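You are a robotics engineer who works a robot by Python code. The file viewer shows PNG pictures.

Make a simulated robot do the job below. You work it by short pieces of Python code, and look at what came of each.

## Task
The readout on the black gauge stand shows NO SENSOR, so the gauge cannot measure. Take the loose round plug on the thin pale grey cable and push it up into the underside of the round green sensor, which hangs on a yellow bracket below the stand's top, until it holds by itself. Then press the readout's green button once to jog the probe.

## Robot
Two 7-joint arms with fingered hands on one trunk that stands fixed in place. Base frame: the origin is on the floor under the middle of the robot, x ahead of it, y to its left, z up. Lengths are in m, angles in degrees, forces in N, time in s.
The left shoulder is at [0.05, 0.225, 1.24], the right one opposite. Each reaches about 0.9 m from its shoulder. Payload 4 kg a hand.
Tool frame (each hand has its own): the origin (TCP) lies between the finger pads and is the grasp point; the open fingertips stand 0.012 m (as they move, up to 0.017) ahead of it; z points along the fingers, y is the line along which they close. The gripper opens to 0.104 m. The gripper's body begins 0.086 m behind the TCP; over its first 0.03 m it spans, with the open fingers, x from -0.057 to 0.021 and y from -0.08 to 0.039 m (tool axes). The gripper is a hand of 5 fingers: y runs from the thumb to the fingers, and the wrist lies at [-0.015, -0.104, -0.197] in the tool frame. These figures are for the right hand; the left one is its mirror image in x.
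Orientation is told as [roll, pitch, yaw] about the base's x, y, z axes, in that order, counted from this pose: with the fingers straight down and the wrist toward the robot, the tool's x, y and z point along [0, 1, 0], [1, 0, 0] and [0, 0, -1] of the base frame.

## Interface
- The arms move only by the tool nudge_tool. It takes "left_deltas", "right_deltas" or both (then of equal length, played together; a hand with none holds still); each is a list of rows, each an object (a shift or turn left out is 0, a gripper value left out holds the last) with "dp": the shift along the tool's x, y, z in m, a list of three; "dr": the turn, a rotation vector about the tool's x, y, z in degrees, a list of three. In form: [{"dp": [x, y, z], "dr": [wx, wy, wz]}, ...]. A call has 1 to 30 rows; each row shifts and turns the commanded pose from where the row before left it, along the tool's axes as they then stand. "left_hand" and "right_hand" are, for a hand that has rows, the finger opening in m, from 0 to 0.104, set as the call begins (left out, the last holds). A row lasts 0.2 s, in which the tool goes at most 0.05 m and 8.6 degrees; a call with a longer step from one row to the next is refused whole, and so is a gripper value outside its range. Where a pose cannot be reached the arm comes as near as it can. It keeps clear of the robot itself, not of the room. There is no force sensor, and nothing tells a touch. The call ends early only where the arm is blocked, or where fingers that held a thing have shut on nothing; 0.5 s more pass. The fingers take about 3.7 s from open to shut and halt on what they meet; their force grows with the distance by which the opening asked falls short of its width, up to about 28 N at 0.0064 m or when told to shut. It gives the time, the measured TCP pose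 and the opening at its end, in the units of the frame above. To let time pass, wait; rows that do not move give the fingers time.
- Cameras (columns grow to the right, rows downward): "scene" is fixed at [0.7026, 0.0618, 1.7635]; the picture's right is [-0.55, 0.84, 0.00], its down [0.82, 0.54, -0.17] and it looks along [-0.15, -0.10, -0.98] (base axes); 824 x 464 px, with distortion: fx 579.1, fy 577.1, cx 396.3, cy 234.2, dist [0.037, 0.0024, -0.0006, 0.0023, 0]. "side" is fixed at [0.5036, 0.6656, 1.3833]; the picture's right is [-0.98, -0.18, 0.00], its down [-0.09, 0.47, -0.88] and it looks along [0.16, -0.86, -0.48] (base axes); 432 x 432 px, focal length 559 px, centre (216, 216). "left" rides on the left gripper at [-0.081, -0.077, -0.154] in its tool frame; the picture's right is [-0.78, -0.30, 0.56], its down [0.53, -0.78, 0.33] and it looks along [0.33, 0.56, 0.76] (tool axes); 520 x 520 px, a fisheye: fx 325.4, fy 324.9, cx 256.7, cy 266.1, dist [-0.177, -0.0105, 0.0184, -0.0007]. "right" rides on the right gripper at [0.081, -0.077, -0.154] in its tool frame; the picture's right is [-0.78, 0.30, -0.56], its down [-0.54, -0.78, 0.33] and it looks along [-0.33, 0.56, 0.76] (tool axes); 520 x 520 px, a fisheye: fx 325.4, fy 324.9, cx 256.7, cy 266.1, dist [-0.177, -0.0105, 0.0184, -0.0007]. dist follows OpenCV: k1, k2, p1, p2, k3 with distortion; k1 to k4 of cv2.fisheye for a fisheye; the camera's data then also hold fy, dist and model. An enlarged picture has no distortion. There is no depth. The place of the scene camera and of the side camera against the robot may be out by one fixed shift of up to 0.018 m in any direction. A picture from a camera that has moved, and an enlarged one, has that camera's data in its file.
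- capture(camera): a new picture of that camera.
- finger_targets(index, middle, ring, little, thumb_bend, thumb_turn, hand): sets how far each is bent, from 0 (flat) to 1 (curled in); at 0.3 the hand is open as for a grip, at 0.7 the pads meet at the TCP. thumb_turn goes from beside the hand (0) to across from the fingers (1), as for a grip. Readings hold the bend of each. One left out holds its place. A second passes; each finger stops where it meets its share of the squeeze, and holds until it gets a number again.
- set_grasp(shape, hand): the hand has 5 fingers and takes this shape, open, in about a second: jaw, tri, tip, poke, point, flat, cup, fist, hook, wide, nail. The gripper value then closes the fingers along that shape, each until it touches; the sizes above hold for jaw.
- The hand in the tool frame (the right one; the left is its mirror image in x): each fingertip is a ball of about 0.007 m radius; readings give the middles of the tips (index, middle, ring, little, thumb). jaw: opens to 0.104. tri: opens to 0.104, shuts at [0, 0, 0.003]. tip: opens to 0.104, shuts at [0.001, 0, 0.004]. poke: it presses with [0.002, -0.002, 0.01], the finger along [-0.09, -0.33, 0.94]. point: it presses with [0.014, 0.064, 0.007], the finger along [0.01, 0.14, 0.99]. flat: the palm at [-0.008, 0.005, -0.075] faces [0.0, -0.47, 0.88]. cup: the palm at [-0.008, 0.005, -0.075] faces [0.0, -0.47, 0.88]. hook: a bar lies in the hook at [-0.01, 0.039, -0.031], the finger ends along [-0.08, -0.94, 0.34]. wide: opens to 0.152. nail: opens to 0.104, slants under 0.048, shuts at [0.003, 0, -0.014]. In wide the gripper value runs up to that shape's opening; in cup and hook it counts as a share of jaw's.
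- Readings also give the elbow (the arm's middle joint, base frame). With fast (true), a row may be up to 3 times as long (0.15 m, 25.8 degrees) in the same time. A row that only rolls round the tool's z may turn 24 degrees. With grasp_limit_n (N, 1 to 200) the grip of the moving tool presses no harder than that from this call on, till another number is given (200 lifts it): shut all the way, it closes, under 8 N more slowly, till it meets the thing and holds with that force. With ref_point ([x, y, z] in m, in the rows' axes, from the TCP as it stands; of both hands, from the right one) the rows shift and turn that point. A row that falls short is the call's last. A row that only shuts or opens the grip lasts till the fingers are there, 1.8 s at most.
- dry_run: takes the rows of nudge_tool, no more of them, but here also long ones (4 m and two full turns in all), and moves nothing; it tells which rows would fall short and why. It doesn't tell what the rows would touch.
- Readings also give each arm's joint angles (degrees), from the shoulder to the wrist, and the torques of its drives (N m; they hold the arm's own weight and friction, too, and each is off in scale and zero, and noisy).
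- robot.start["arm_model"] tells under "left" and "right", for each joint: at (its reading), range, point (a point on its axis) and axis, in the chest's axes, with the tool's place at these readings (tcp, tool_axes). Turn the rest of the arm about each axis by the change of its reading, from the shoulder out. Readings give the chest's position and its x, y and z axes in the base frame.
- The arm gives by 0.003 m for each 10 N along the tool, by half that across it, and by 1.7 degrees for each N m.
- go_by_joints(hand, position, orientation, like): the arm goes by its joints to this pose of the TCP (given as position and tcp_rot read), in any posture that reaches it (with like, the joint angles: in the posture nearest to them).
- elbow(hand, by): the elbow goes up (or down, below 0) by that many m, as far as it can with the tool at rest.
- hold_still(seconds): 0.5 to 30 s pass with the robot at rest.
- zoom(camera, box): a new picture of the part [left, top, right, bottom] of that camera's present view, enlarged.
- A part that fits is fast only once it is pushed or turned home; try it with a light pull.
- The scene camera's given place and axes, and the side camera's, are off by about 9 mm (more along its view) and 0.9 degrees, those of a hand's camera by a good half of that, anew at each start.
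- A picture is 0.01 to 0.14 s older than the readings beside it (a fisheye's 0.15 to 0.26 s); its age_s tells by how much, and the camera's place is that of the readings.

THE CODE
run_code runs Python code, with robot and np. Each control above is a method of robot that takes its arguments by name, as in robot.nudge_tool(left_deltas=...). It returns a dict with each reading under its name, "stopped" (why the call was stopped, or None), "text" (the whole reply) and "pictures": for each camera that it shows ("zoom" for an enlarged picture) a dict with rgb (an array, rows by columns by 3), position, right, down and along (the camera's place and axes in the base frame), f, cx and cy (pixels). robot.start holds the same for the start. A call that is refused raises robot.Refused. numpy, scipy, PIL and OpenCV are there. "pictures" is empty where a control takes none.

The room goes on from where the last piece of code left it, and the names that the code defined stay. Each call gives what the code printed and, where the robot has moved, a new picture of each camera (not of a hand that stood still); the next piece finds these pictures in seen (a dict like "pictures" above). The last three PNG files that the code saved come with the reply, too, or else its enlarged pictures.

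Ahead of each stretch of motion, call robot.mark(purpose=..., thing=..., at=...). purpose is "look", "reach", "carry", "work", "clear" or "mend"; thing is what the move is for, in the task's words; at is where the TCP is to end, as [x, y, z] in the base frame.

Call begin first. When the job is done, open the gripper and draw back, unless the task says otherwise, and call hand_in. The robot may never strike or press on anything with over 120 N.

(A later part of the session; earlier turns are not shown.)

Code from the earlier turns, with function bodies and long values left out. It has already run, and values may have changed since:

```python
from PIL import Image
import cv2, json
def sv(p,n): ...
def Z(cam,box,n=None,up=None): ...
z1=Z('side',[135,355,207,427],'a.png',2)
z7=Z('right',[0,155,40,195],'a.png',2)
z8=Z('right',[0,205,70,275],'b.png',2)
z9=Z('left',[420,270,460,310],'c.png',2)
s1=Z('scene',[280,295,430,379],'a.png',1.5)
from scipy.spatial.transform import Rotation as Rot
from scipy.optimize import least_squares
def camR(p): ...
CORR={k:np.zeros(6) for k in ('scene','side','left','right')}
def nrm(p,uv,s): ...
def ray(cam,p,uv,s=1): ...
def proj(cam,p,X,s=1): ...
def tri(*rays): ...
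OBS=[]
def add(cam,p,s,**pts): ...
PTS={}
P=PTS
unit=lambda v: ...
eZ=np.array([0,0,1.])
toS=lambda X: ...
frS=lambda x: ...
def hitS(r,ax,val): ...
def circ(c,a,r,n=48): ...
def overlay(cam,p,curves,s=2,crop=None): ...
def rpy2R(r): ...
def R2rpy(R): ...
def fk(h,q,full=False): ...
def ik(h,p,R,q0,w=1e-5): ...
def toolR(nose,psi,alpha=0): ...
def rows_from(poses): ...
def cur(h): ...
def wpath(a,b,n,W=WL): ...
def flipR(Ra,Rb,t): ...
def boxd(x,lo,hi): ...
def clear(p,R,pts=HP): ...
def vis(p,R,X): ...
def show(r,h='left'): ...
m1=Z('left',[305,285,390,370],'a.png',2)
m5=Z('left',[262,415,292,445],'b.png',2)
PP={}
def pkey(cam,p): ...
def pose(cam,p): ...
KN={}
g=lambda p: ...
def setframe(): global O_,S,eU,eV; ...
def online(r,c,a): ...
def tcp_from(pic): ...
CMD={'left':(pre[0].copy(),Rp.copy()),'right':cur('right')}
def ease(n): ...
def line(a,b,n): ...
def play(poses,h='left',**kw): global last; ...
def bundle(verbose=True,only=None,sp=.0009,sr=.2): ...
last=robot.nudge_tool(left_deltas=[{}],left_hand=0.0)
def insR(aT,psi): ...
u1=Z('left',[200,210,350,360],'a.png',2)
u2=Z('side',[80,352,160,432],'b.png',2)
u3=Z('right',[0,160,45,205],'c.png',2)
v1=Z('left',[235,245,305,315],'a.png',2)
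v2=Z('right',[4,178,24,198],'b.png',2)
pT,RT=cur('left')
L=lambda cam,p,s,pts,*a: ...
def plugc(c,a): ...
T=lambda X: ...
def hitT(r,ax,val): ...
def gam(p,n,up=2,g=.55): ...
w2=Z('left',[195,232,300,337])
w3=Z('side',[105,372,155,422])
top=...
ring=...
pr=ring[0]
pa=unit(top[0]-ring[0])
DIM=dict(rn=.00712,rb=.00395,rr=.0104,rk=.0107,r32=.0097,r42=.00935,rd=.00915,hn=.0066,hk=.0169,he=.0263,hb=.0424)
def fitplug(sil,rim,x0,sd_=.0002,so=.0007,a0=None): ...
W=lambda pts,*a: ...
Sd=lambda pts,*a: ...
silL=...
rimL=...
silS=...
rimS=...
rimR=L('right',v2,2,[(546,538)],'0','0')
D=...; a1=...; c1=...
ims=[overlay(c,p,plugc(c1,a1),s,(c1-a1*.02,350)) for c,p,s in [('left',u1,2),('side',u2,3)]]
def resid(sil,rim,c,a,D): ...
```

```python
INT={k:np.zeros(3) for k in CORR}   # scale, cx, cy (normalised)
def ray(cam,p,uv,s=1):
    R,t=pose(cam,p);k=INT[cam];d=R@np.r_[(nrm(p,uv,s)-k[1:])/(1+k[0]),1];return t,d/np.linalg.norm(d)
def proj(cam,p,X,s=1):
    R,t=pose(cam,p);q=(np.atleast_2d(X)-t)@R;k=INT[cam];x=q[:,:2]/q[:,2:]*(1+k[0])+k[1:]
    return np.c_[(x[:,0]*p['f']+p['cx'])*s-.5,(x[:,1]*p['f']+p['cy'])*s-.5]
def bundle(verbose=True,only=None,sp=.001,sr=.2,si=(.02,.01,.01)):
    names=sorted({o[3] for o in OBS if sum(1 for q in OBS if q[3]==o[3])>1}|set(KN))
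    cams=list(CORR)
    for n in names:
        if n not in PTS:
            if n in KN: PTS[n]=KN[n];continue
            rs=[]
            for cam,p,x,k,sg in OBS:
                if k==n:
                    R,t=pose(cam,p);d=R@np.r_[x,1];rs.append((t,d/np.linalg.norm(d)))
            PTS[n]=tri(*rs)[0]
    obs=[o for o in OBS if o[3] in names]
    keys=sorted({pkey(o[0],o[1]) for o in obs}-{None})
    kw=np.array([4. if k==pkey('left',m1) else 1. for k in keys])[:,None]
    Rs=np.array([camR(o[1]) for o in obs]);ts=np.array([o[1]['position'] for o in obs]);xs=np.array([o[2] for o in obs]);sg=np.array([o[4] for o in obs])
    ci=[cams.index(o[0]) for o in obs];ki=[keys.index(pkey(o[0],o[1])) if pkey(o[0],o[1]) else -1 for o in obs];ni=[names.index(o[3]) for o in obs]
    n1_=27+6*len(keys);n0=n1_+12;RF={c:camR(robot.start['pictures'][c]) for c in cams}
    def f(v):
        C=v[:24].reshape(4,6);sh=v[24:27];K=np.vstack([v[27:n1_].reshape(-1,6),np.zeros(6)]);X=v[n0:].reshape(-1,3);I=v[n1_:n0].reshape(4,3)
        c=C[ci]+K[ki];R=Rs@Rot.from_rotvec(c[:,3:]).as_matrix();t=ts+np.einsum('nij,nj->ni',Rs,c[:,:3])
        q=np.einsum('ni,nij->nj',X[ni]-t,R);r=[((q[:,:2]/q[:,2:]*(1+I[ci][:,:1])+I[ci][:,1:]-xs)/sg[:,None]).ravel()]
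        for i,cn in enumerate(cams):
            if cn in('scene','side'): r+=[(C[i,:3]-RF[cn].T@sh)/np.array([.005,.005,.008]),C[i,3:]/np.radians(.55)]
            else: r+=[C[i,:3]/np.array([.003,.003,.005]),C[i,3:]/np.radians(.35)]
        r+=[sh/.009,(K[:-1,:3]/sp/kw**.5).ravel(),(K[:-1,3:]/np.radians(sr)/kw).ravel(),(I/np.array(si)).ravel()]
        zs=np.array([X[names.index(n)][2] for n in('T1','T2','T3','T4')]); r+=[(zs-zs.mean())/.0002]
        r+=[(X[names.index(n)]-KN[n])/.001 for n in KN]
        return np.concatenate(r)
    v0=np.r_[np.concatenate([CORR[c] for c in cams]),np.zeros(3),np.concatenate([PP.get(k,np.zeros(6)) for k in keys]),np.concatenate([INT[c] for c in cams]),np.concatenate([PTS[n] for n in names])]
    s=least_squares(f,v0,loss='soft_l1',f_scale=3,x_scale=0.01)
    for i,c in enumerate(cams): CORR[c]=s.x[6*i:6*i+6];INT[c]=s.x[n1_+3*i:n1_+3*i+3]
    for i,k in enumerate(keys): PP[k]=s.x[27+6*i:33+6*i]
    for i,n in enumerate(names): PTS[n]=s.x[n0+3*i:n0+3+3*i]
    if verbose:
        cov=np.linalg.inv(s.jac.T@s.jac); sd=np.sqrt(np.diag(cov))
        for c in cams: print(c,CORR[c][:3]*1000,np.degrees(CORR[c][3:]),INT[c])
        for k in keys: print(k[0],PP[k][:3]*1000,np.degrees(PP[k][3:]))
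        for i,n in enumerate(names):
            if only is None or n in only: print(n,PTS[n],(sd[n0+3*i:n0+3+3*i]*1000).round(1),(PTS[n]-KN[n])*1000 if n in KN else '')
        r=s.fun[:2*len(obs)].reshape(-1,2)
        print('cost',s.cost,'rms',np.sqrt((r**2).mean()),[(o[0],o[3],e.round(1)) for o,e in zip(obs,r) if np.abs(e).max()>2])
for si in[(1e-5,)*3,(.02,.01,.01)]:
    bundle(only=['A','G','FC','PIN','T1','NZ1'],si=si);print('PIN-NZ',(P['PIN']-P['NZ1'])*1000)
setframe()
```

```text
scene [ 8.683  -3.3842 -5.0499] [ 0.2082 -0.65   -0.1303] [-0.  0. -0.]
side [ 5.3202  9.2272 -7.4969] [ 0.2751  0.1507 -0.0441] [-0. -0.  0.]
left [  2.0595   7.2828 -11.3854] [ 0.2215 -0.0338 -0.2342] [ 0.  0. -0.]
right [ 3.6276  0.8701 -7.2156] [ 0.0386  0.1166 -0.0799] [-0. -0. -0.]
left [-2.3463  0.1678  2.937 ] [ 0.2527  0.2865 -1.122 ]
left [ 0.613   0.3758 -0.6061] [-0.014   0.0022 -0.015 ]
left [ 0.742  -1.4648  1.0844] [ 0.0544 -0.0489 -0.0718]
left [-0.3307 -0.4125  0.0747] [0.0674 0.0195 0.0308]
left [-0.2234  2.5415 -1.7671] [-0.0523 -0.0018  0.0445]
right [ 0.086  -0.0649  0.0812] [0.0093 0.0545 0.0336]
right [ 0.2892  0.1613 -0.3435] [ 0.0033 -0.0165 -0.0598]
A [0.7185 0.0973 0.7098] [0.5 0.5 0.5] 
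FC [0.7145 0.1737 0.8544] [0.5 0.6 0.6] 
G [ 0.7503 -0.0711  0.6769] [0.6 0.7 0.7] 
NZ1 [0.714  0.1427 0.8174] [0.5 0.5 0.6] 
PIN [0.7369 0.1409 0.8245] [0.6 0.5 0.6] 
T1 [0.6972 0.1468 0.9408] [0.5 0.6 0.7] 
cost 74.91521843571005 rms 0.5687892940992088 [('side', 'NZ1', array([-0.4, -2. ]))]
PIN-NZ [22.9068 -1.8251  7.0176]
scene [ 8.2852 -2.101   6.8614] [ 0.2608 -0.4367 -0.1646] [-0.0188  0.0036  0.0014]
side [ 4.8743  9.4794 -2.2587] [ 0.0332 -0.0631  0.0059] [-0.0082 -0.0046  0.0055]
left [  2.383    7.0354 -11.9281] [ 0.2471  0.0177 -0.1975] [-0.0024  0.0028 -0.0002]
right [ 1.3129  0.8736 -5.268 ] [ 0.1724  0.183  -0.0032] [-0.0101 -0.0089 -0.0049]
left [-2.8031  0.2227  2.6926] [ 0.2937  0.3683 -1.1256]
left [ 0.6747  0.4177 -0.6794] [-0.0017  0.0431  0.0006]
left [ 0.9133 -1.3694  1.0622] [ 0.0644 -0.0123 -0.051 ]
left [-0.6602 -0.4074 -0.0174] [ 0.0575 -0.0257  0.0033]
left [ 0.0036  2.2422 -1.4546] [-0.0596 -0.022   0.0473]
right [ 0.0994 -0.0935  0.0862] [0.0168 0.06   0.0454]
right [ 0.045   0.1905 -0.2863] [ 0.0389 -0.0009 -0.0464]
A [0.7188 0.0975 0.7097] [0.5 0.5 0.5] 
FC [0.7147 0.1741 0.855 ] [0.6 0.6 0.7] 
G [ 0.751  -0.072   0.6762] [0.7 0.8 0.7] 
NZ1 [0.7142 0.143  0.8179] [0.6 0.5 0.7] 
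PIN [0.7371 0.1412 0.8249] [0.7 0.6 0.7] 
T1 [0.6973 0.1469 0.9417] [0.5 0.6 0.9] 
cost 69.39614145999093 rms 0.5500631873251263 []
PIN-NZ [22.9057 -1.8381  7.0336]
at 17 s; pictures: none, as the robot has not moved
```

```python
def fitplug(sil,rim,x0,sd_=.0005,so=.0005,a0=(0,0,1),dbg=False):
    names=list(DIM);d0=np.array([DIM[k] for k in names]);nd=len(d0)
    S_=[(c,ray(c,p,uv,s),r) for c,p,s,uv,r in sil];R_=[(c,ray(c,p,uv,s),h,r) for c,p,s,uv,h,r in rim]
    def f(v):
        v=v/1000
        a=unit([v[3]*20,v[4]*20,1]);D=dict(zip(names,v[5:5+nd]));D['0']=0;out=[]
        C=dict(left=x0+v[:3],side=x0+v[:3]+v[5+nd:8+nd],right=x0+v[:3]+v[8+nd:])
        for cam,(t,d),r in S_: out.append(abs(unit(np.cross(d,a))@(C[cam]-t))-D[r])
        for cam,(t,d),h,r in R_:
            cc=C[cam]-a*D[h]
            if r=='0': out+=list(np.cross(cc-t,d));continue
            e1=unit(np.cross(d,a));e2=np.cross(e1,d);x=(t-cc)@e1;y=(t-cc)@e2;A_=D[r];B_=A_*abs(d@a)
            th=np.arctan2(y/B_,x/A_)
            for _ in range(6):
                px,py=A_*np.cos(th),B_*np.sin(th);tx,ty=-A_*np.sin(th),B_*np.cos(th);th+=np.clip(((x-px)*tx+(y-py)*ty)/(tx*tx+ty*ty),-.3,.3)
            out.append(((x-px)*ty-(y-py)*tx)/np.hypot(tx,ty))
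        return np.r_[np.array(out)/.00012,(v[5:5+nd]-d0)/sd_,v[5+nd:]/so]
    s=least_squares(f,np.r_[0,0,0,a0[0]/a0[2]/20,a0[1]/a0[2]/20,d0,np.zeros(6)]*1000,loss='soft_l1',f_scale=2)
    sd=np.sqrt(np.diag(np.linalg.inv(s.jac.T@s.jac)));v=s.x/1000
    print('rms',np.sqrt((s.fun**2).mean()).round(2),'sd',sd[:3].round(2),np.degrees(sd[3:5]*.02).round(2),'offs',s.x[5+nd:].round(2))
    if dbg: print(s.fun.round(1))
    return x0+v[:3],unit([v[3]*20,v[4]*20,1]),dict(zip(names,v[5:5+nd]))
c1,a1,D=fitplug(silL+silS,rimL+rimS+rimR,P['NZ1'],a0=a1,dbg=True);print(c1,a1,'tool',T(c1),a1@RT)
print({k:round(float(v)*1000,2) for k,v in D.items()});DIM.update(D)
for nm,a,b in[('L',silL,rimL),('S',silS,rimS+rimR)]:
    c,a_,_=fitplug(a,b,c1,sd_=.00003,a0=a1);print(nm,c,a_)
```

```text
rms 0.69 sd [0.36 0.08 0.16] [0.23 0.18] offs [ 0.78  0.25 -0.23  0.5  -0.08  0.12]
[-0.1  0.1  0.1 -0.2  0.3  0.3  1.9  0.   0.3  0.   0.3  0.6  0.  -0.2  1.6  0.4 -1.1 -1.  -1.  -0.5  0.   0.1 -0.6 -0.  -0.9  0.  -0.1 -0.  -0.5
 -0.4  0.2 -0.2 -0.7  0.6  0.3 -0.2  0.6  0.7 -2.   0.4  0.2 -0.5  1.5 -0.1 -0.1  0.3  0.8  0.1  1.3  0.6 -0.1 -1.7  0.2 -0.5  0.6 -0.2  0.6  0.1
 -0.1  0.5  0.7 -0.9  0.1 -0.4 -1.6  1.1 -0.6 -0.9  0.8 -0.1 -0.  -0.2 -0.1  0.3  0.1  0.4  0.4 -0.2 -0.1 -1.   0.6  1.   0.5  0.7  1.6  0.5 -0.5
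  1.  -0.2  0.2]
[0.7136 0.1429 0.8181] [-0.1125 -0.442   0.8899] tool [-0.0381 -0.0101 -0.0282] [-0.906  -0.4231 -0.0107]
{'rn': 7.29, 'rb': 4.02, 'rr': 10.58, 'rk': 10.91, 'r32': 9.62, 'r42': 9.31, 'rd': 8.66, 'hn': 6.92, 'hk': 17.42, 'he': 26.57, 'hb': 42.73}
rms 0.54 sd [0.44 0.09 0.19] [0.39 0.13] offs [0. 0. 0. 0. 0. 0.]
L [0.7131 0.1428 0.8183] [-0.1147 -0.4414  0.8899]
rms 0.55 sd [0.4  0.44 0.58] [0.21 0.72] offs [ 0.07 -0.1  -0.04 -0.07  0.1   0.04]
S [0.7143 0.143  0.8177] [-0.1145 -0.4371  0.8921]
at 17 s; pictures: none, as the robot has not moved
```

```python
def align(a): 
    v=np.cross(a,eZ);return unit(v)*np.arctan2(np.linalg.norm(v),a[2])
def about(c,c2,rv,n,dip=0):
    p,R=CMD['left'];out=[]
    for t in ease(n):
        Q=Rot.from_rotvec(rv*t).as_matrix();out.append((c+(c2-c)*t-eZ*dip*np.sin(np.pi*t)+Q@(p-c),Q@R))
    return out
def incam(c,a,pic):
    R,t=pose('left',pic);return (c-t)@R,a@R
pc1=incam(c1,a1,w2);print(pc1)
PIN=P['PIN'].copy()
ps_=about(c1,PIN-eZ*.006,align(a1),8,dip=.003)
print(ik('left',*ps_[-1],np.array(last['left_joint angles'])))
d=robot.dry_run(left_deltas=rows_from([CMD['left']]+ps_));print(d['text'])
if 'every row is in reach' in d['text']:
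    robot.mark(purpose='carry',thing='loose round plug',at=[float(x) for x in ps_[-1][0]])
    play(ps_)
    x1=Z('left',[195,232,300,337]);gam(x1,'a.png')
    x2=Z('side',[90,372,140,422]);gam(x2,'b.png',2.5)
    x3=Z('left',[255,170,385,300]);gam(x3,'c.png',g=.8)
```

```text
(array([0.0134, 0.0058, 0.1612]), array([ 0.8232, -0.1587, -0.5452]))
(array([ 39.751 ,   6.0146, -59.7924,  37.2211, 121.4284,  37.4871,  44.7686]), np.float64(7.883091141134094e-07))
every row is in reach
left fingertips at the last pose, as now bent (base frame): [[0.766, 0.127, 0.788], [0.759, 0.119, 0.772], [0.693, 0.137, 0.76], [0.686, 0.134, 0.75], [0.758, 0.127, 0.78]]
t 18.6 stopped None
position [0.7596, 0.1216, 0.7804]
tcp_rot [-89.4, 25.1, 64.9]
opening 0.0008
bend [0.71, 0.72, 1.0, 1.0, 0.73, 1.0]
fingertips [[-0.0097, 0.0037, 0.0026], [0.0092, 0.0005, 0.0009], [0.0252, -0.0039, -0.0656], [0.0362, -0.0044, -0.0704], [-0.0001, 0.0035, -0.0027]]
joint angles [40.1, 6.0, -61.0, 36.7, 121.7, 37.8, 45.8]
joint torques [16.76, -1.0, 2.28, 5.18, -0.69, 0.45, -0.13]
err mm [ 0.5007 -0.2857  0.0403] deg [-0.2229 -0.1384  0.1077]
["left joints allow a turn about the tool's z of: [20.0, -30.0]"]
at 19 s; pictures: scene, left, side, a.png, b.png, c.png
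```

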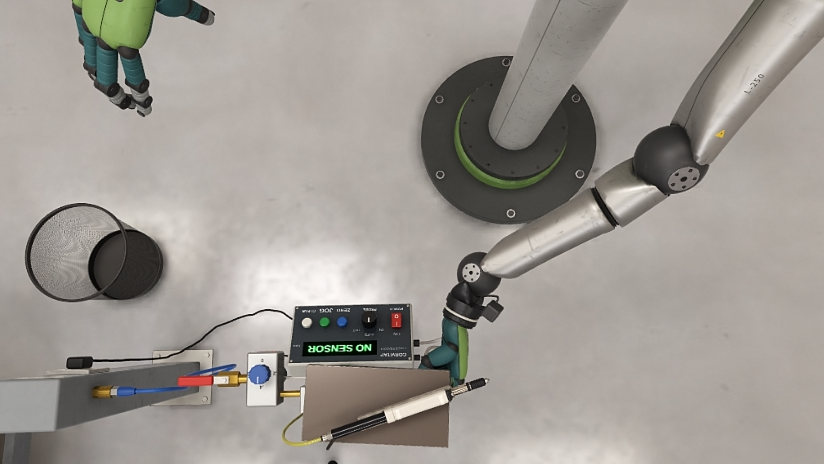

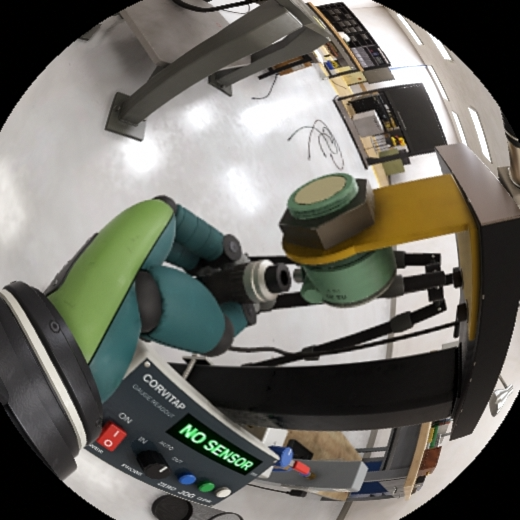

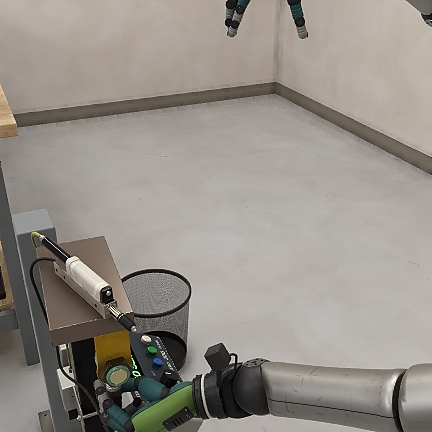

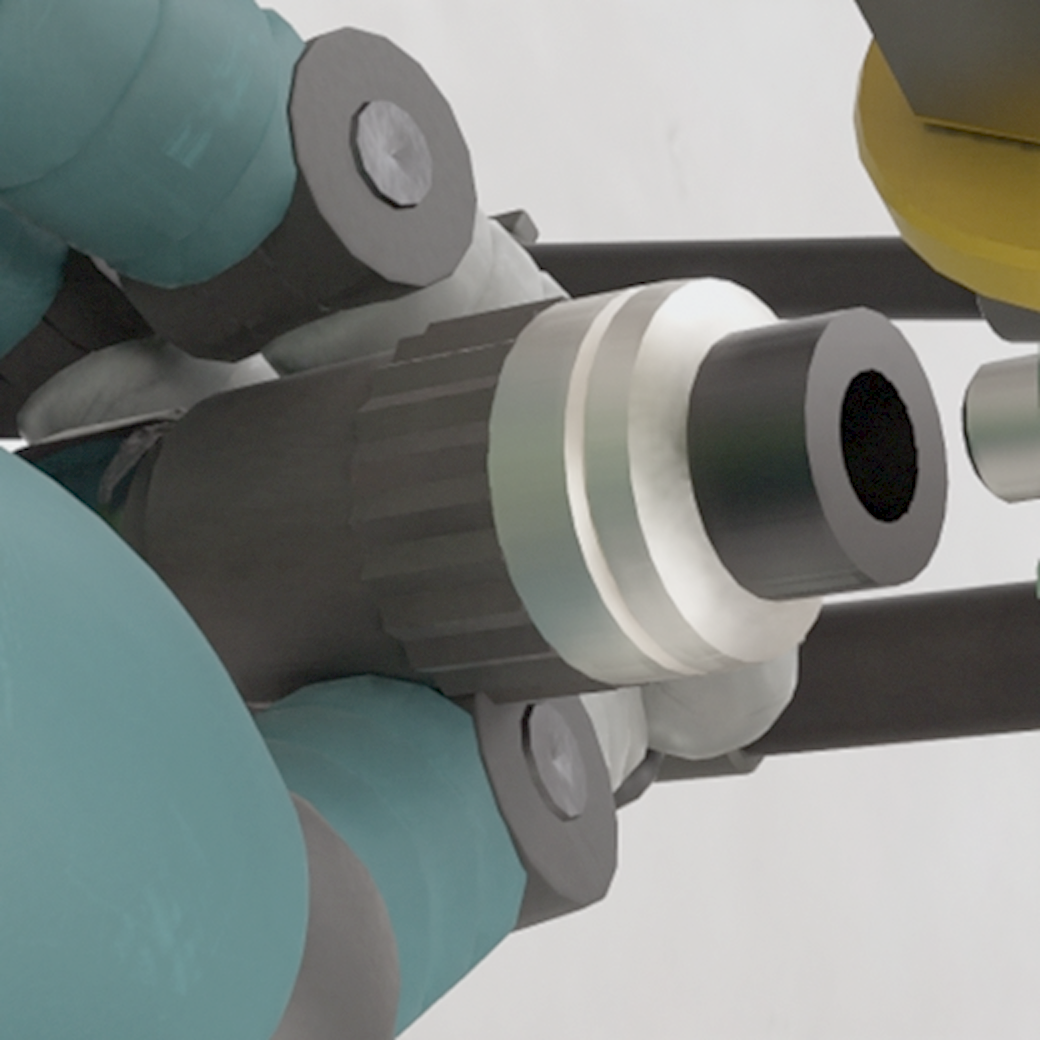

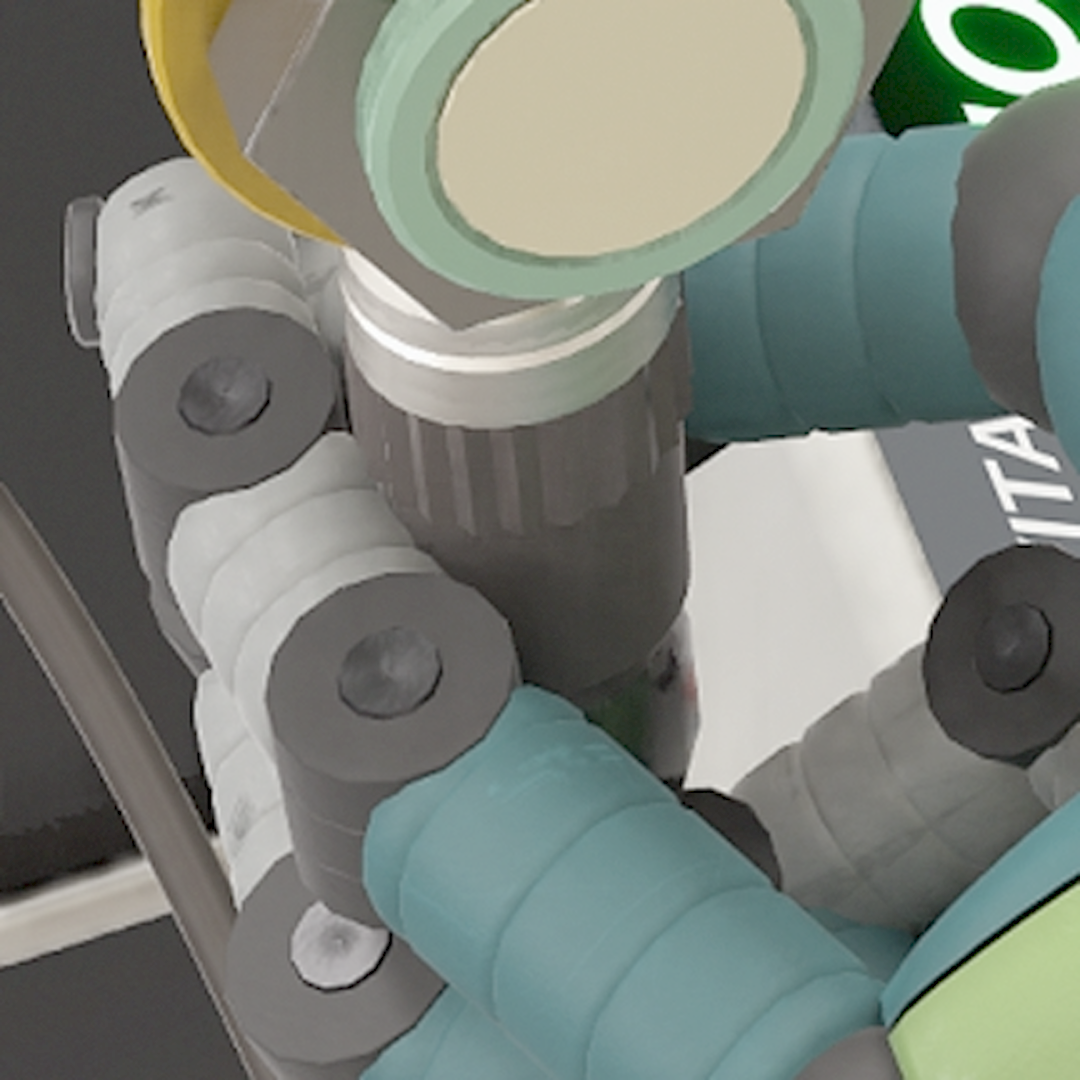

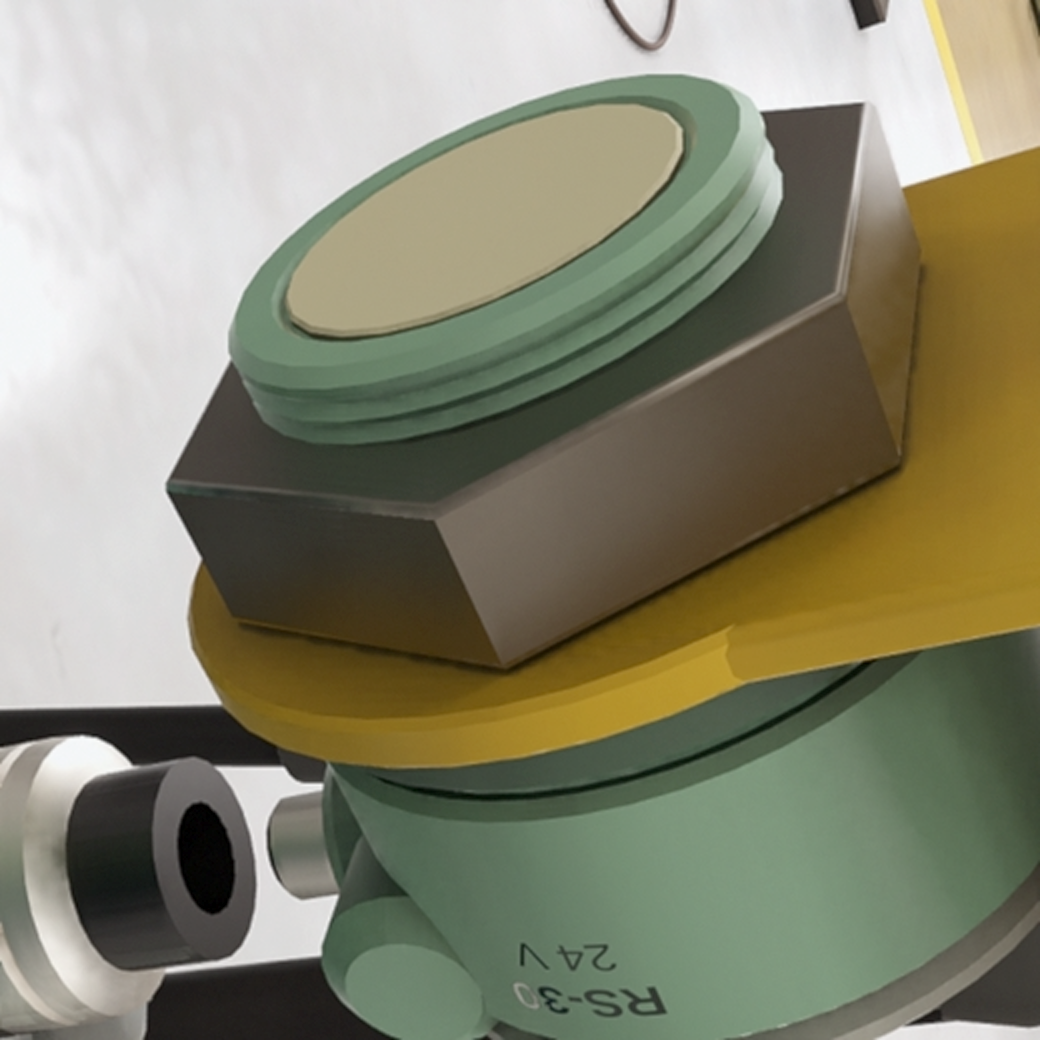

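```python
x4=Z('left',[250,240,330,320]);gam(x4,'a.png',g=.7)
x5=Z('left',[95,350,245,500],'b.png',2)
x6=Z('right',[4,174,28,198],'c.png',2)
```

```text
at 19 s; pictures: a.png, b.png, c.png
```

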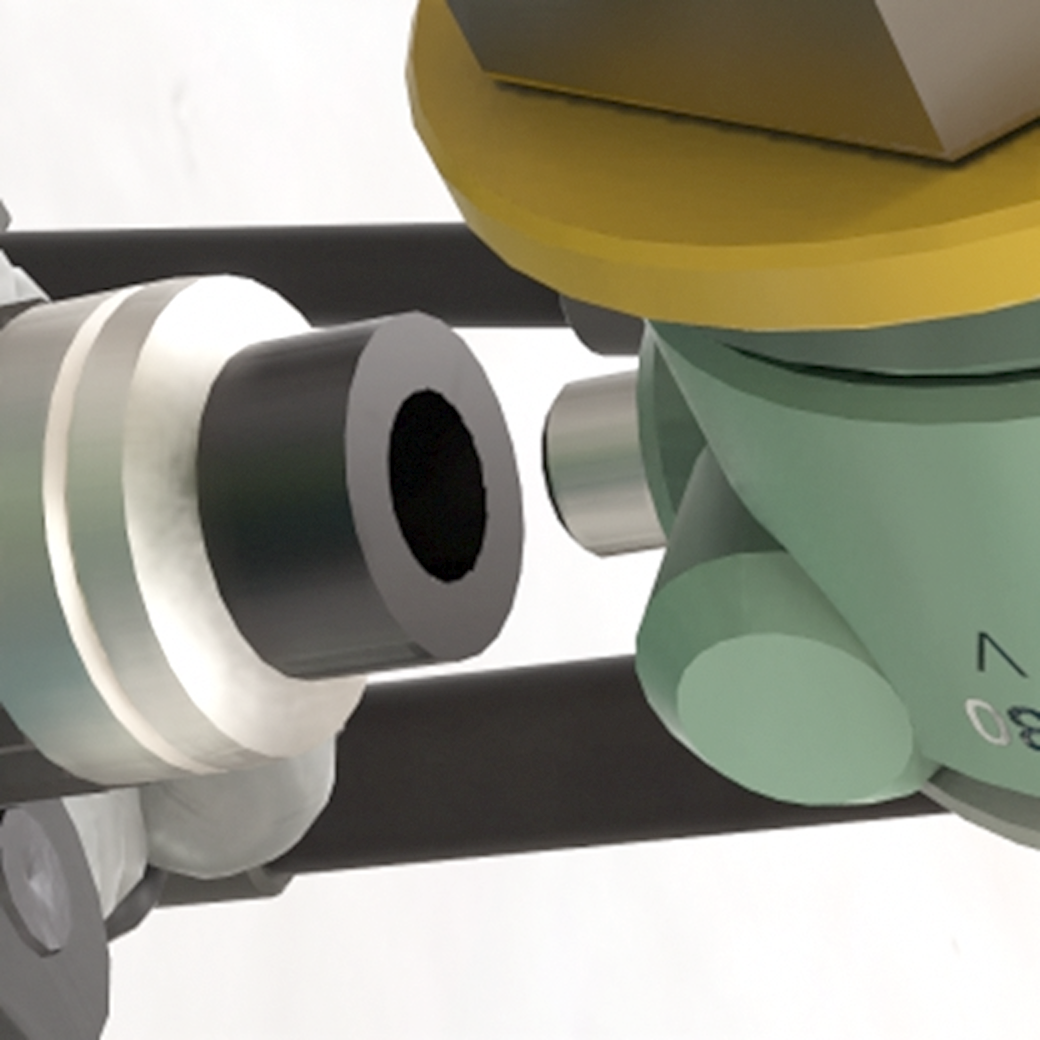

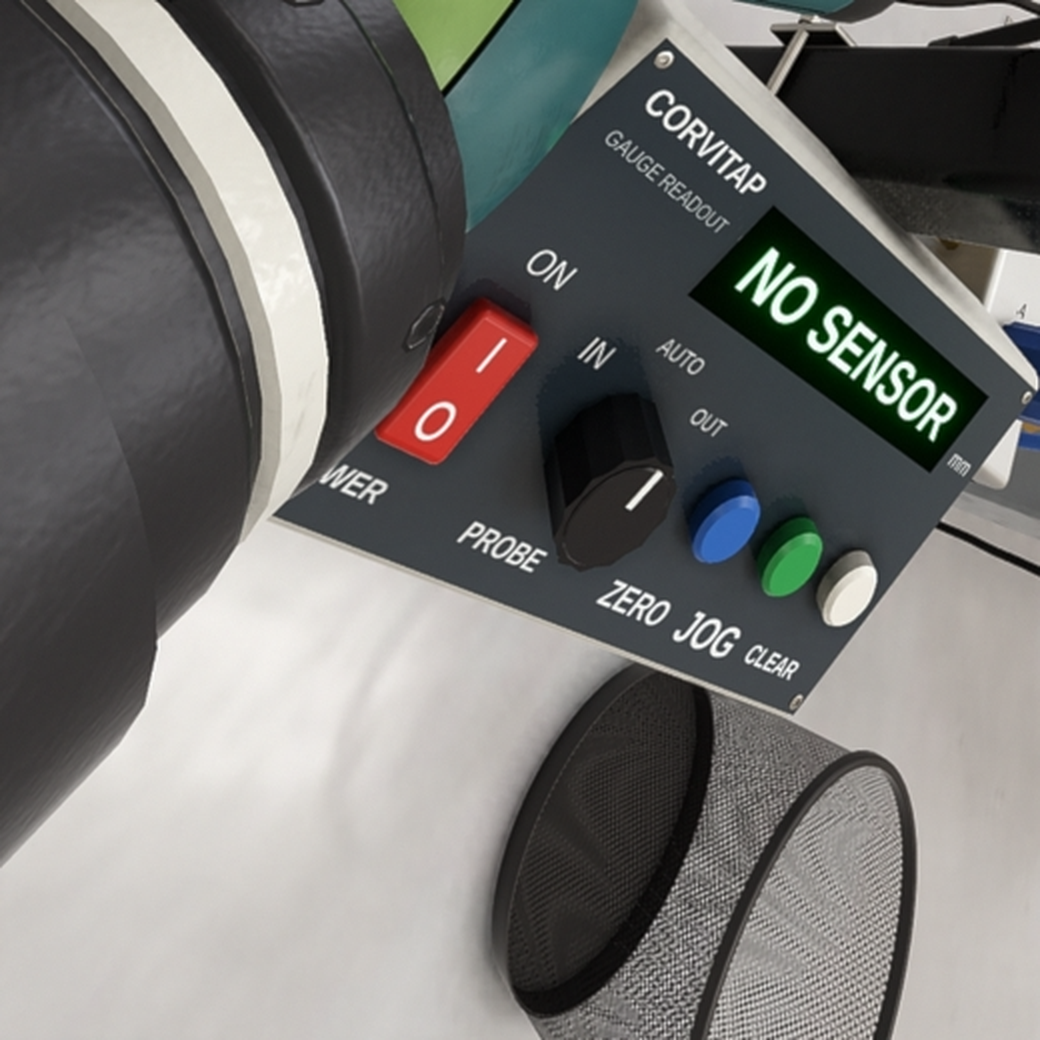

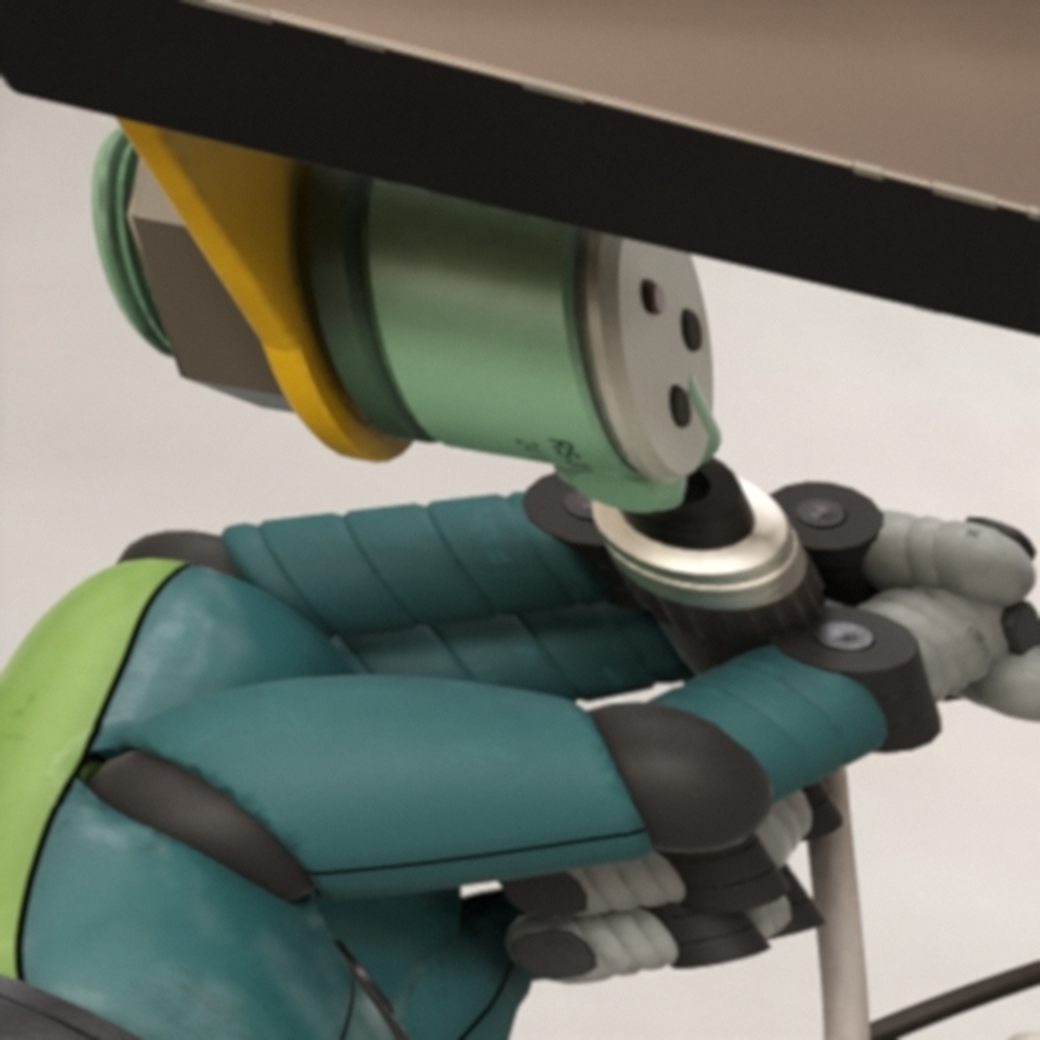

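```python
def fixR(p):
    for k in('position','right','down','along'): p[k]=z7[k]
    return p
for p in (x6,v2,u3): fixR(p)
add('left',x3,2,FC=(486,219),N1=(843,299),N2=(437,520),N3=(167,488))
add('left',x4,2,PIN=(579,470),Z0=(988,722),BS=(793,717))
add('left',x5,2,A=(664,60),O=(435,421),DA=(776,206),DB=(689,294),DC=(932,472),DD=(988,398),D=(1026,397),C=(796,703),Km=(643,491),Bl=(727,527),G=(795,563),W=(853,595))
OBS[:]=[(o[:4]+(o[4]*3,) if (o[1] is x3 or (o[1] is x4 and o[3]=='BS')) else o) for o in OBS]
bundle(only=['G','FC','PIN','NZ1'],si=(.005,.003,.003));setframe()
W=lambda pts,*a:L('left',x1,2,pts,*a);Sd=lambda pts,*a:L('side',x2,2.5,pts,*a);Rr=lambda pts,*a:L('right',x6,2,pts,*a)
sh=lambda lst,pic,d=(0,2):[(o[0],pic,o[2],(o[3][0]+d[0],o[3][1]+d[1]))+o[4:] for o in lst]
silS2=Sd([(349,420),(690,400),(684,320)],'rk')+Sd([(686,480)],'r32')+Sd([(689,580)],'r42')
rimS2=Sd([(490,429),(560,419),(620,388),(400,410),(365,380),(660,350)],'hk','rr')+Sd([(600,684),(650,650)],'hb','r42')
rimR2=Rr([(710,548),(670,545),(745,535),(635,525)],'hn','rn')+Rr([(740,609),(690,606),(790,591),(650,591)],'hk','rr')
silR2=Rr([(740,487)],'rn')
c2,a2,_=fitplug(sh(silL,x1)+silS2+silR2,sh(rimL,x1)+rimS2+rimR2,P['PIN']-eZ*.006,sd_=.0001,so=.0004)
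print('all',(c2-P['PIN'])*1000,a2)
cL,aL,_=fitplug(sh(silL,x1),sh(rimL,x1),c2,sd_=.00003);print('L',(cL-P['PIN'])*1000,aL)
cS,aS,_=fitplug(silS2+silR2,rimS2+rimR2,c2,sd_=.00003,so=.0001);print('S+R',(cS-P['PIN'])*1000,aS)
PIN=P['PIN'].copy()
for nm,pic,pts in[('x4',x4,[(620,372),(640,550)]),('u1',u1,[(737,350),(782,420)]),('m5',m5,[(560,437),(570,540)])]:
    print(nm,[round(abs(unit(np.cross(d,eZ))@(PIN-t))*1000,2) for t,d in [ray('left',pic,uv,2) for uv in pts]])
Image.fromarray(overlay('left',x4,[circ(PIN+eZ*.0006,eZ,.0037),circ(PIN*[1,1,0]+eZ*c2[2],eZ,.004),circ(c2,a2,.0073)],2)).save('g.png')
```

```text
scene [ 8.7944 -3.2074 -1.7221] [ 0.2423 -0.6164 -0.0631] [-0.0056  0.0005 -0.0002]
side [ 5.5619  9.3805 -7.7524] [ 0.2617  0.0976 -0.0062] [-0.0005 -0.0008  0.0006]
left [  2.0316   7.7133 -11.4778] [ 0.3005  0.0115 -0.1341] [-0.0001  0.0011  0.    ]
right [ 2.2852  1.6971 -7.888 ] [0.0213 0.1918 0.012 ] [-0.0034 -0.0016 -0.0005]
left [-2.3915  0.0945  2.893 ] [ 0.2096  0.3106 -1.2659]
left [ 0.6762  0.1989 -0.61  ] [-0.0731  0.0275 -0.1349]
left [ 0.8236 -1.6574  1.0877] [-0.0089 -0.0185 -0.1848]
left [-0.5643 -0.4635  0.0887] [ 0.0651  0.0143 -0.0247]
left [-0.2     1.7816 -1.5847] [-0.1617  0.0005 -0.069 ]
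left [ 0.0759  0.8362 -0.1284] [ 0.2806 -0.0394  0.611 ]
right [ 0.2469  0.1857 -0.2805] [0.007  0.0619 0.0039]
FC [0.7147 0.1739 0.8545] [0.5 0.5 0.6] 
G [ 0.7506 -0.0713  0.6769] [0.6 0.7 0.7] 
NZ1 [0.7132 0.1429 0.8178] [0.5 0.5 0.5] 
PIN [0.737  0.1411 0.8245] [0.5 0.5 0.6] 
cost 100.63784791329684 rms 0.6388936823582974 [('side', 'NZ1', array([ 3. , -2.6])), ('right', 'NZ1', array([ 2.5, -1. ]))]
rms 0.93 sd [0.3  0.04 0.19] [0.26 0.12] offs [ 0.25 -0.71  0.81 -0.12  0.56  0.26]
all [ 0.5514  0.4122 -6.7305] [-0.0087 -0.0094  0.9999]
rms 0.54 sd [0.41 0.04 0.25] [0.34 0.1 ] offs [0. 0. 0. 0. 0. 0.]
L [ 1.3833  0.3636 -7.2441] [-0.0048 -0.012   0.9999]
rms 1.22 sd [0.16 0.13 0.15] [0.24 0.37] offs [ 0.21  0.    0.06 -0.21 -0.   -0.06]
S+R [ 0.2787  0.4556 -5.3406] [-0.0105  0.0035  0.9999]
x4 [np.float64(3.58), np.float64(3.53)]
u1 [np.float64(3.47), np.float64(3.6)]
m5 [np.float64(3.69), np.float64(3.46)]
at 19 s; pictures: g.png
```

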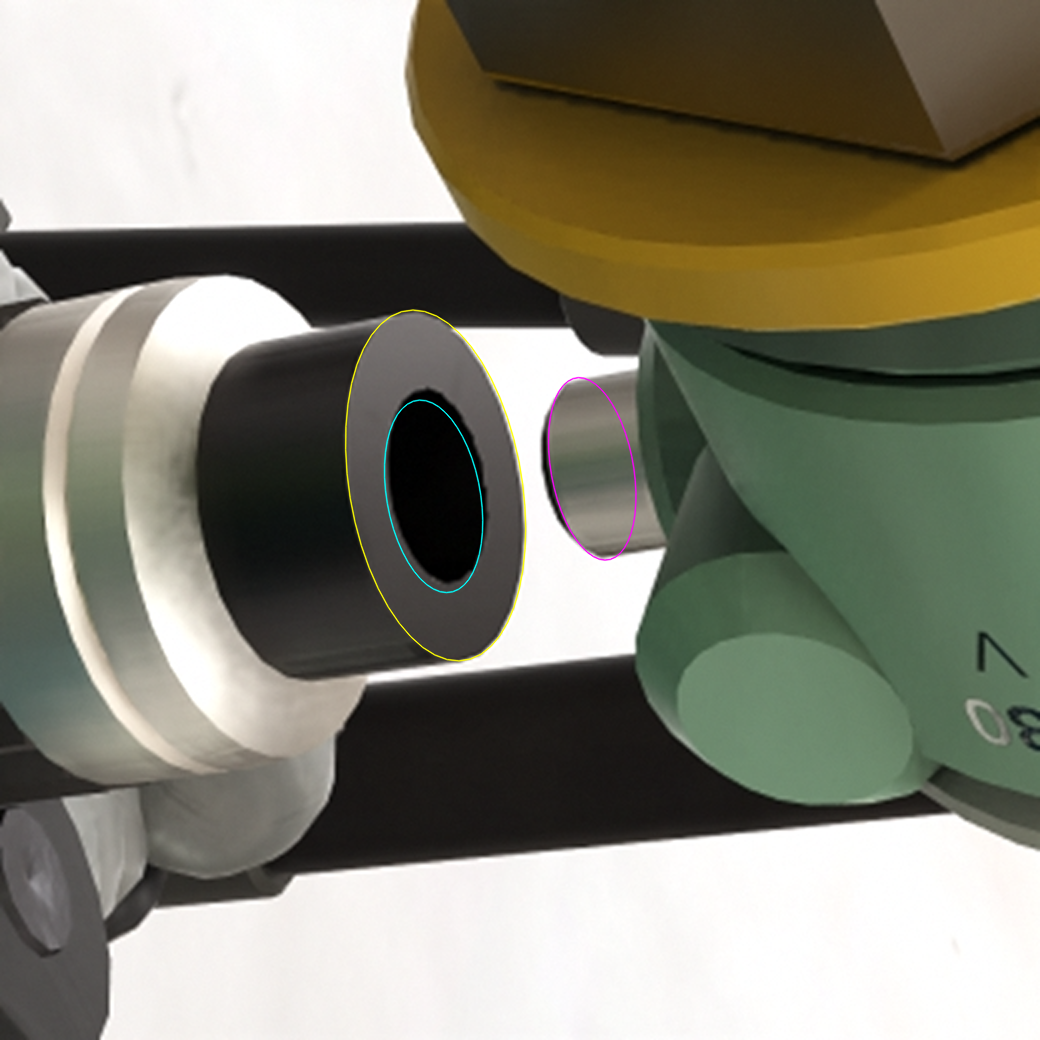

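```python
p,R=CMD['left'];e=ease(5)
ps_=[(p+np.array([-.0005,-.0004,0])*min(1,2.5*t)+eZ*.0082*t,R) for t in e]
robot.mark(purpose='work',thing='loose round plug',at=[float(x) for x in ps_[-1][0]+eZ*.005])
play(ps_)
def look3():
    a=Z('left',[250,240,330,320]);gam(a,'a.png',g=.7)
    b=Z('side',[90,372,140,422]);gam(b,'b.png',2.5)
    c=fixR(Z('right',[4,174,28,198],'c.png',2));return a,b,c
y1,y2,y3=look3()
```

```text
t 19.9 stopped None
position [0.7594, 0.1221, 0.786]
tcp_rot [-89.5, 24.9, 64.9]
opening 0.0007
bend [0.71, 0.72, 1.0, 1.0, 0.73, 1.0]
fingertips [[-0.0097, 0.0037, 0.0026], [0.0092, 0.0005, 0.0009], [0.0252, -0.0039, -0.0656], [0.0362, -0.0044, -0.0704], [-0.0001, 0.0035, -0.0027]]
joint angles [39.7, 6.9, -60.1, 39.3, 123.1, 38.3, 43.3]
joint torques [21.33, -1.17, 3.8, 6.39, -1.2, 0.99, -0.06]
err mm [ 0.8007  0.6143 -2.5597] deg [-0.0803 -0.3055  0.1494]
["left joints allow a turn about the tool's z of: [20.0, -30.0]"]
at 20 s; pictures: scene, left, side, a.png, b.png, c.png
```

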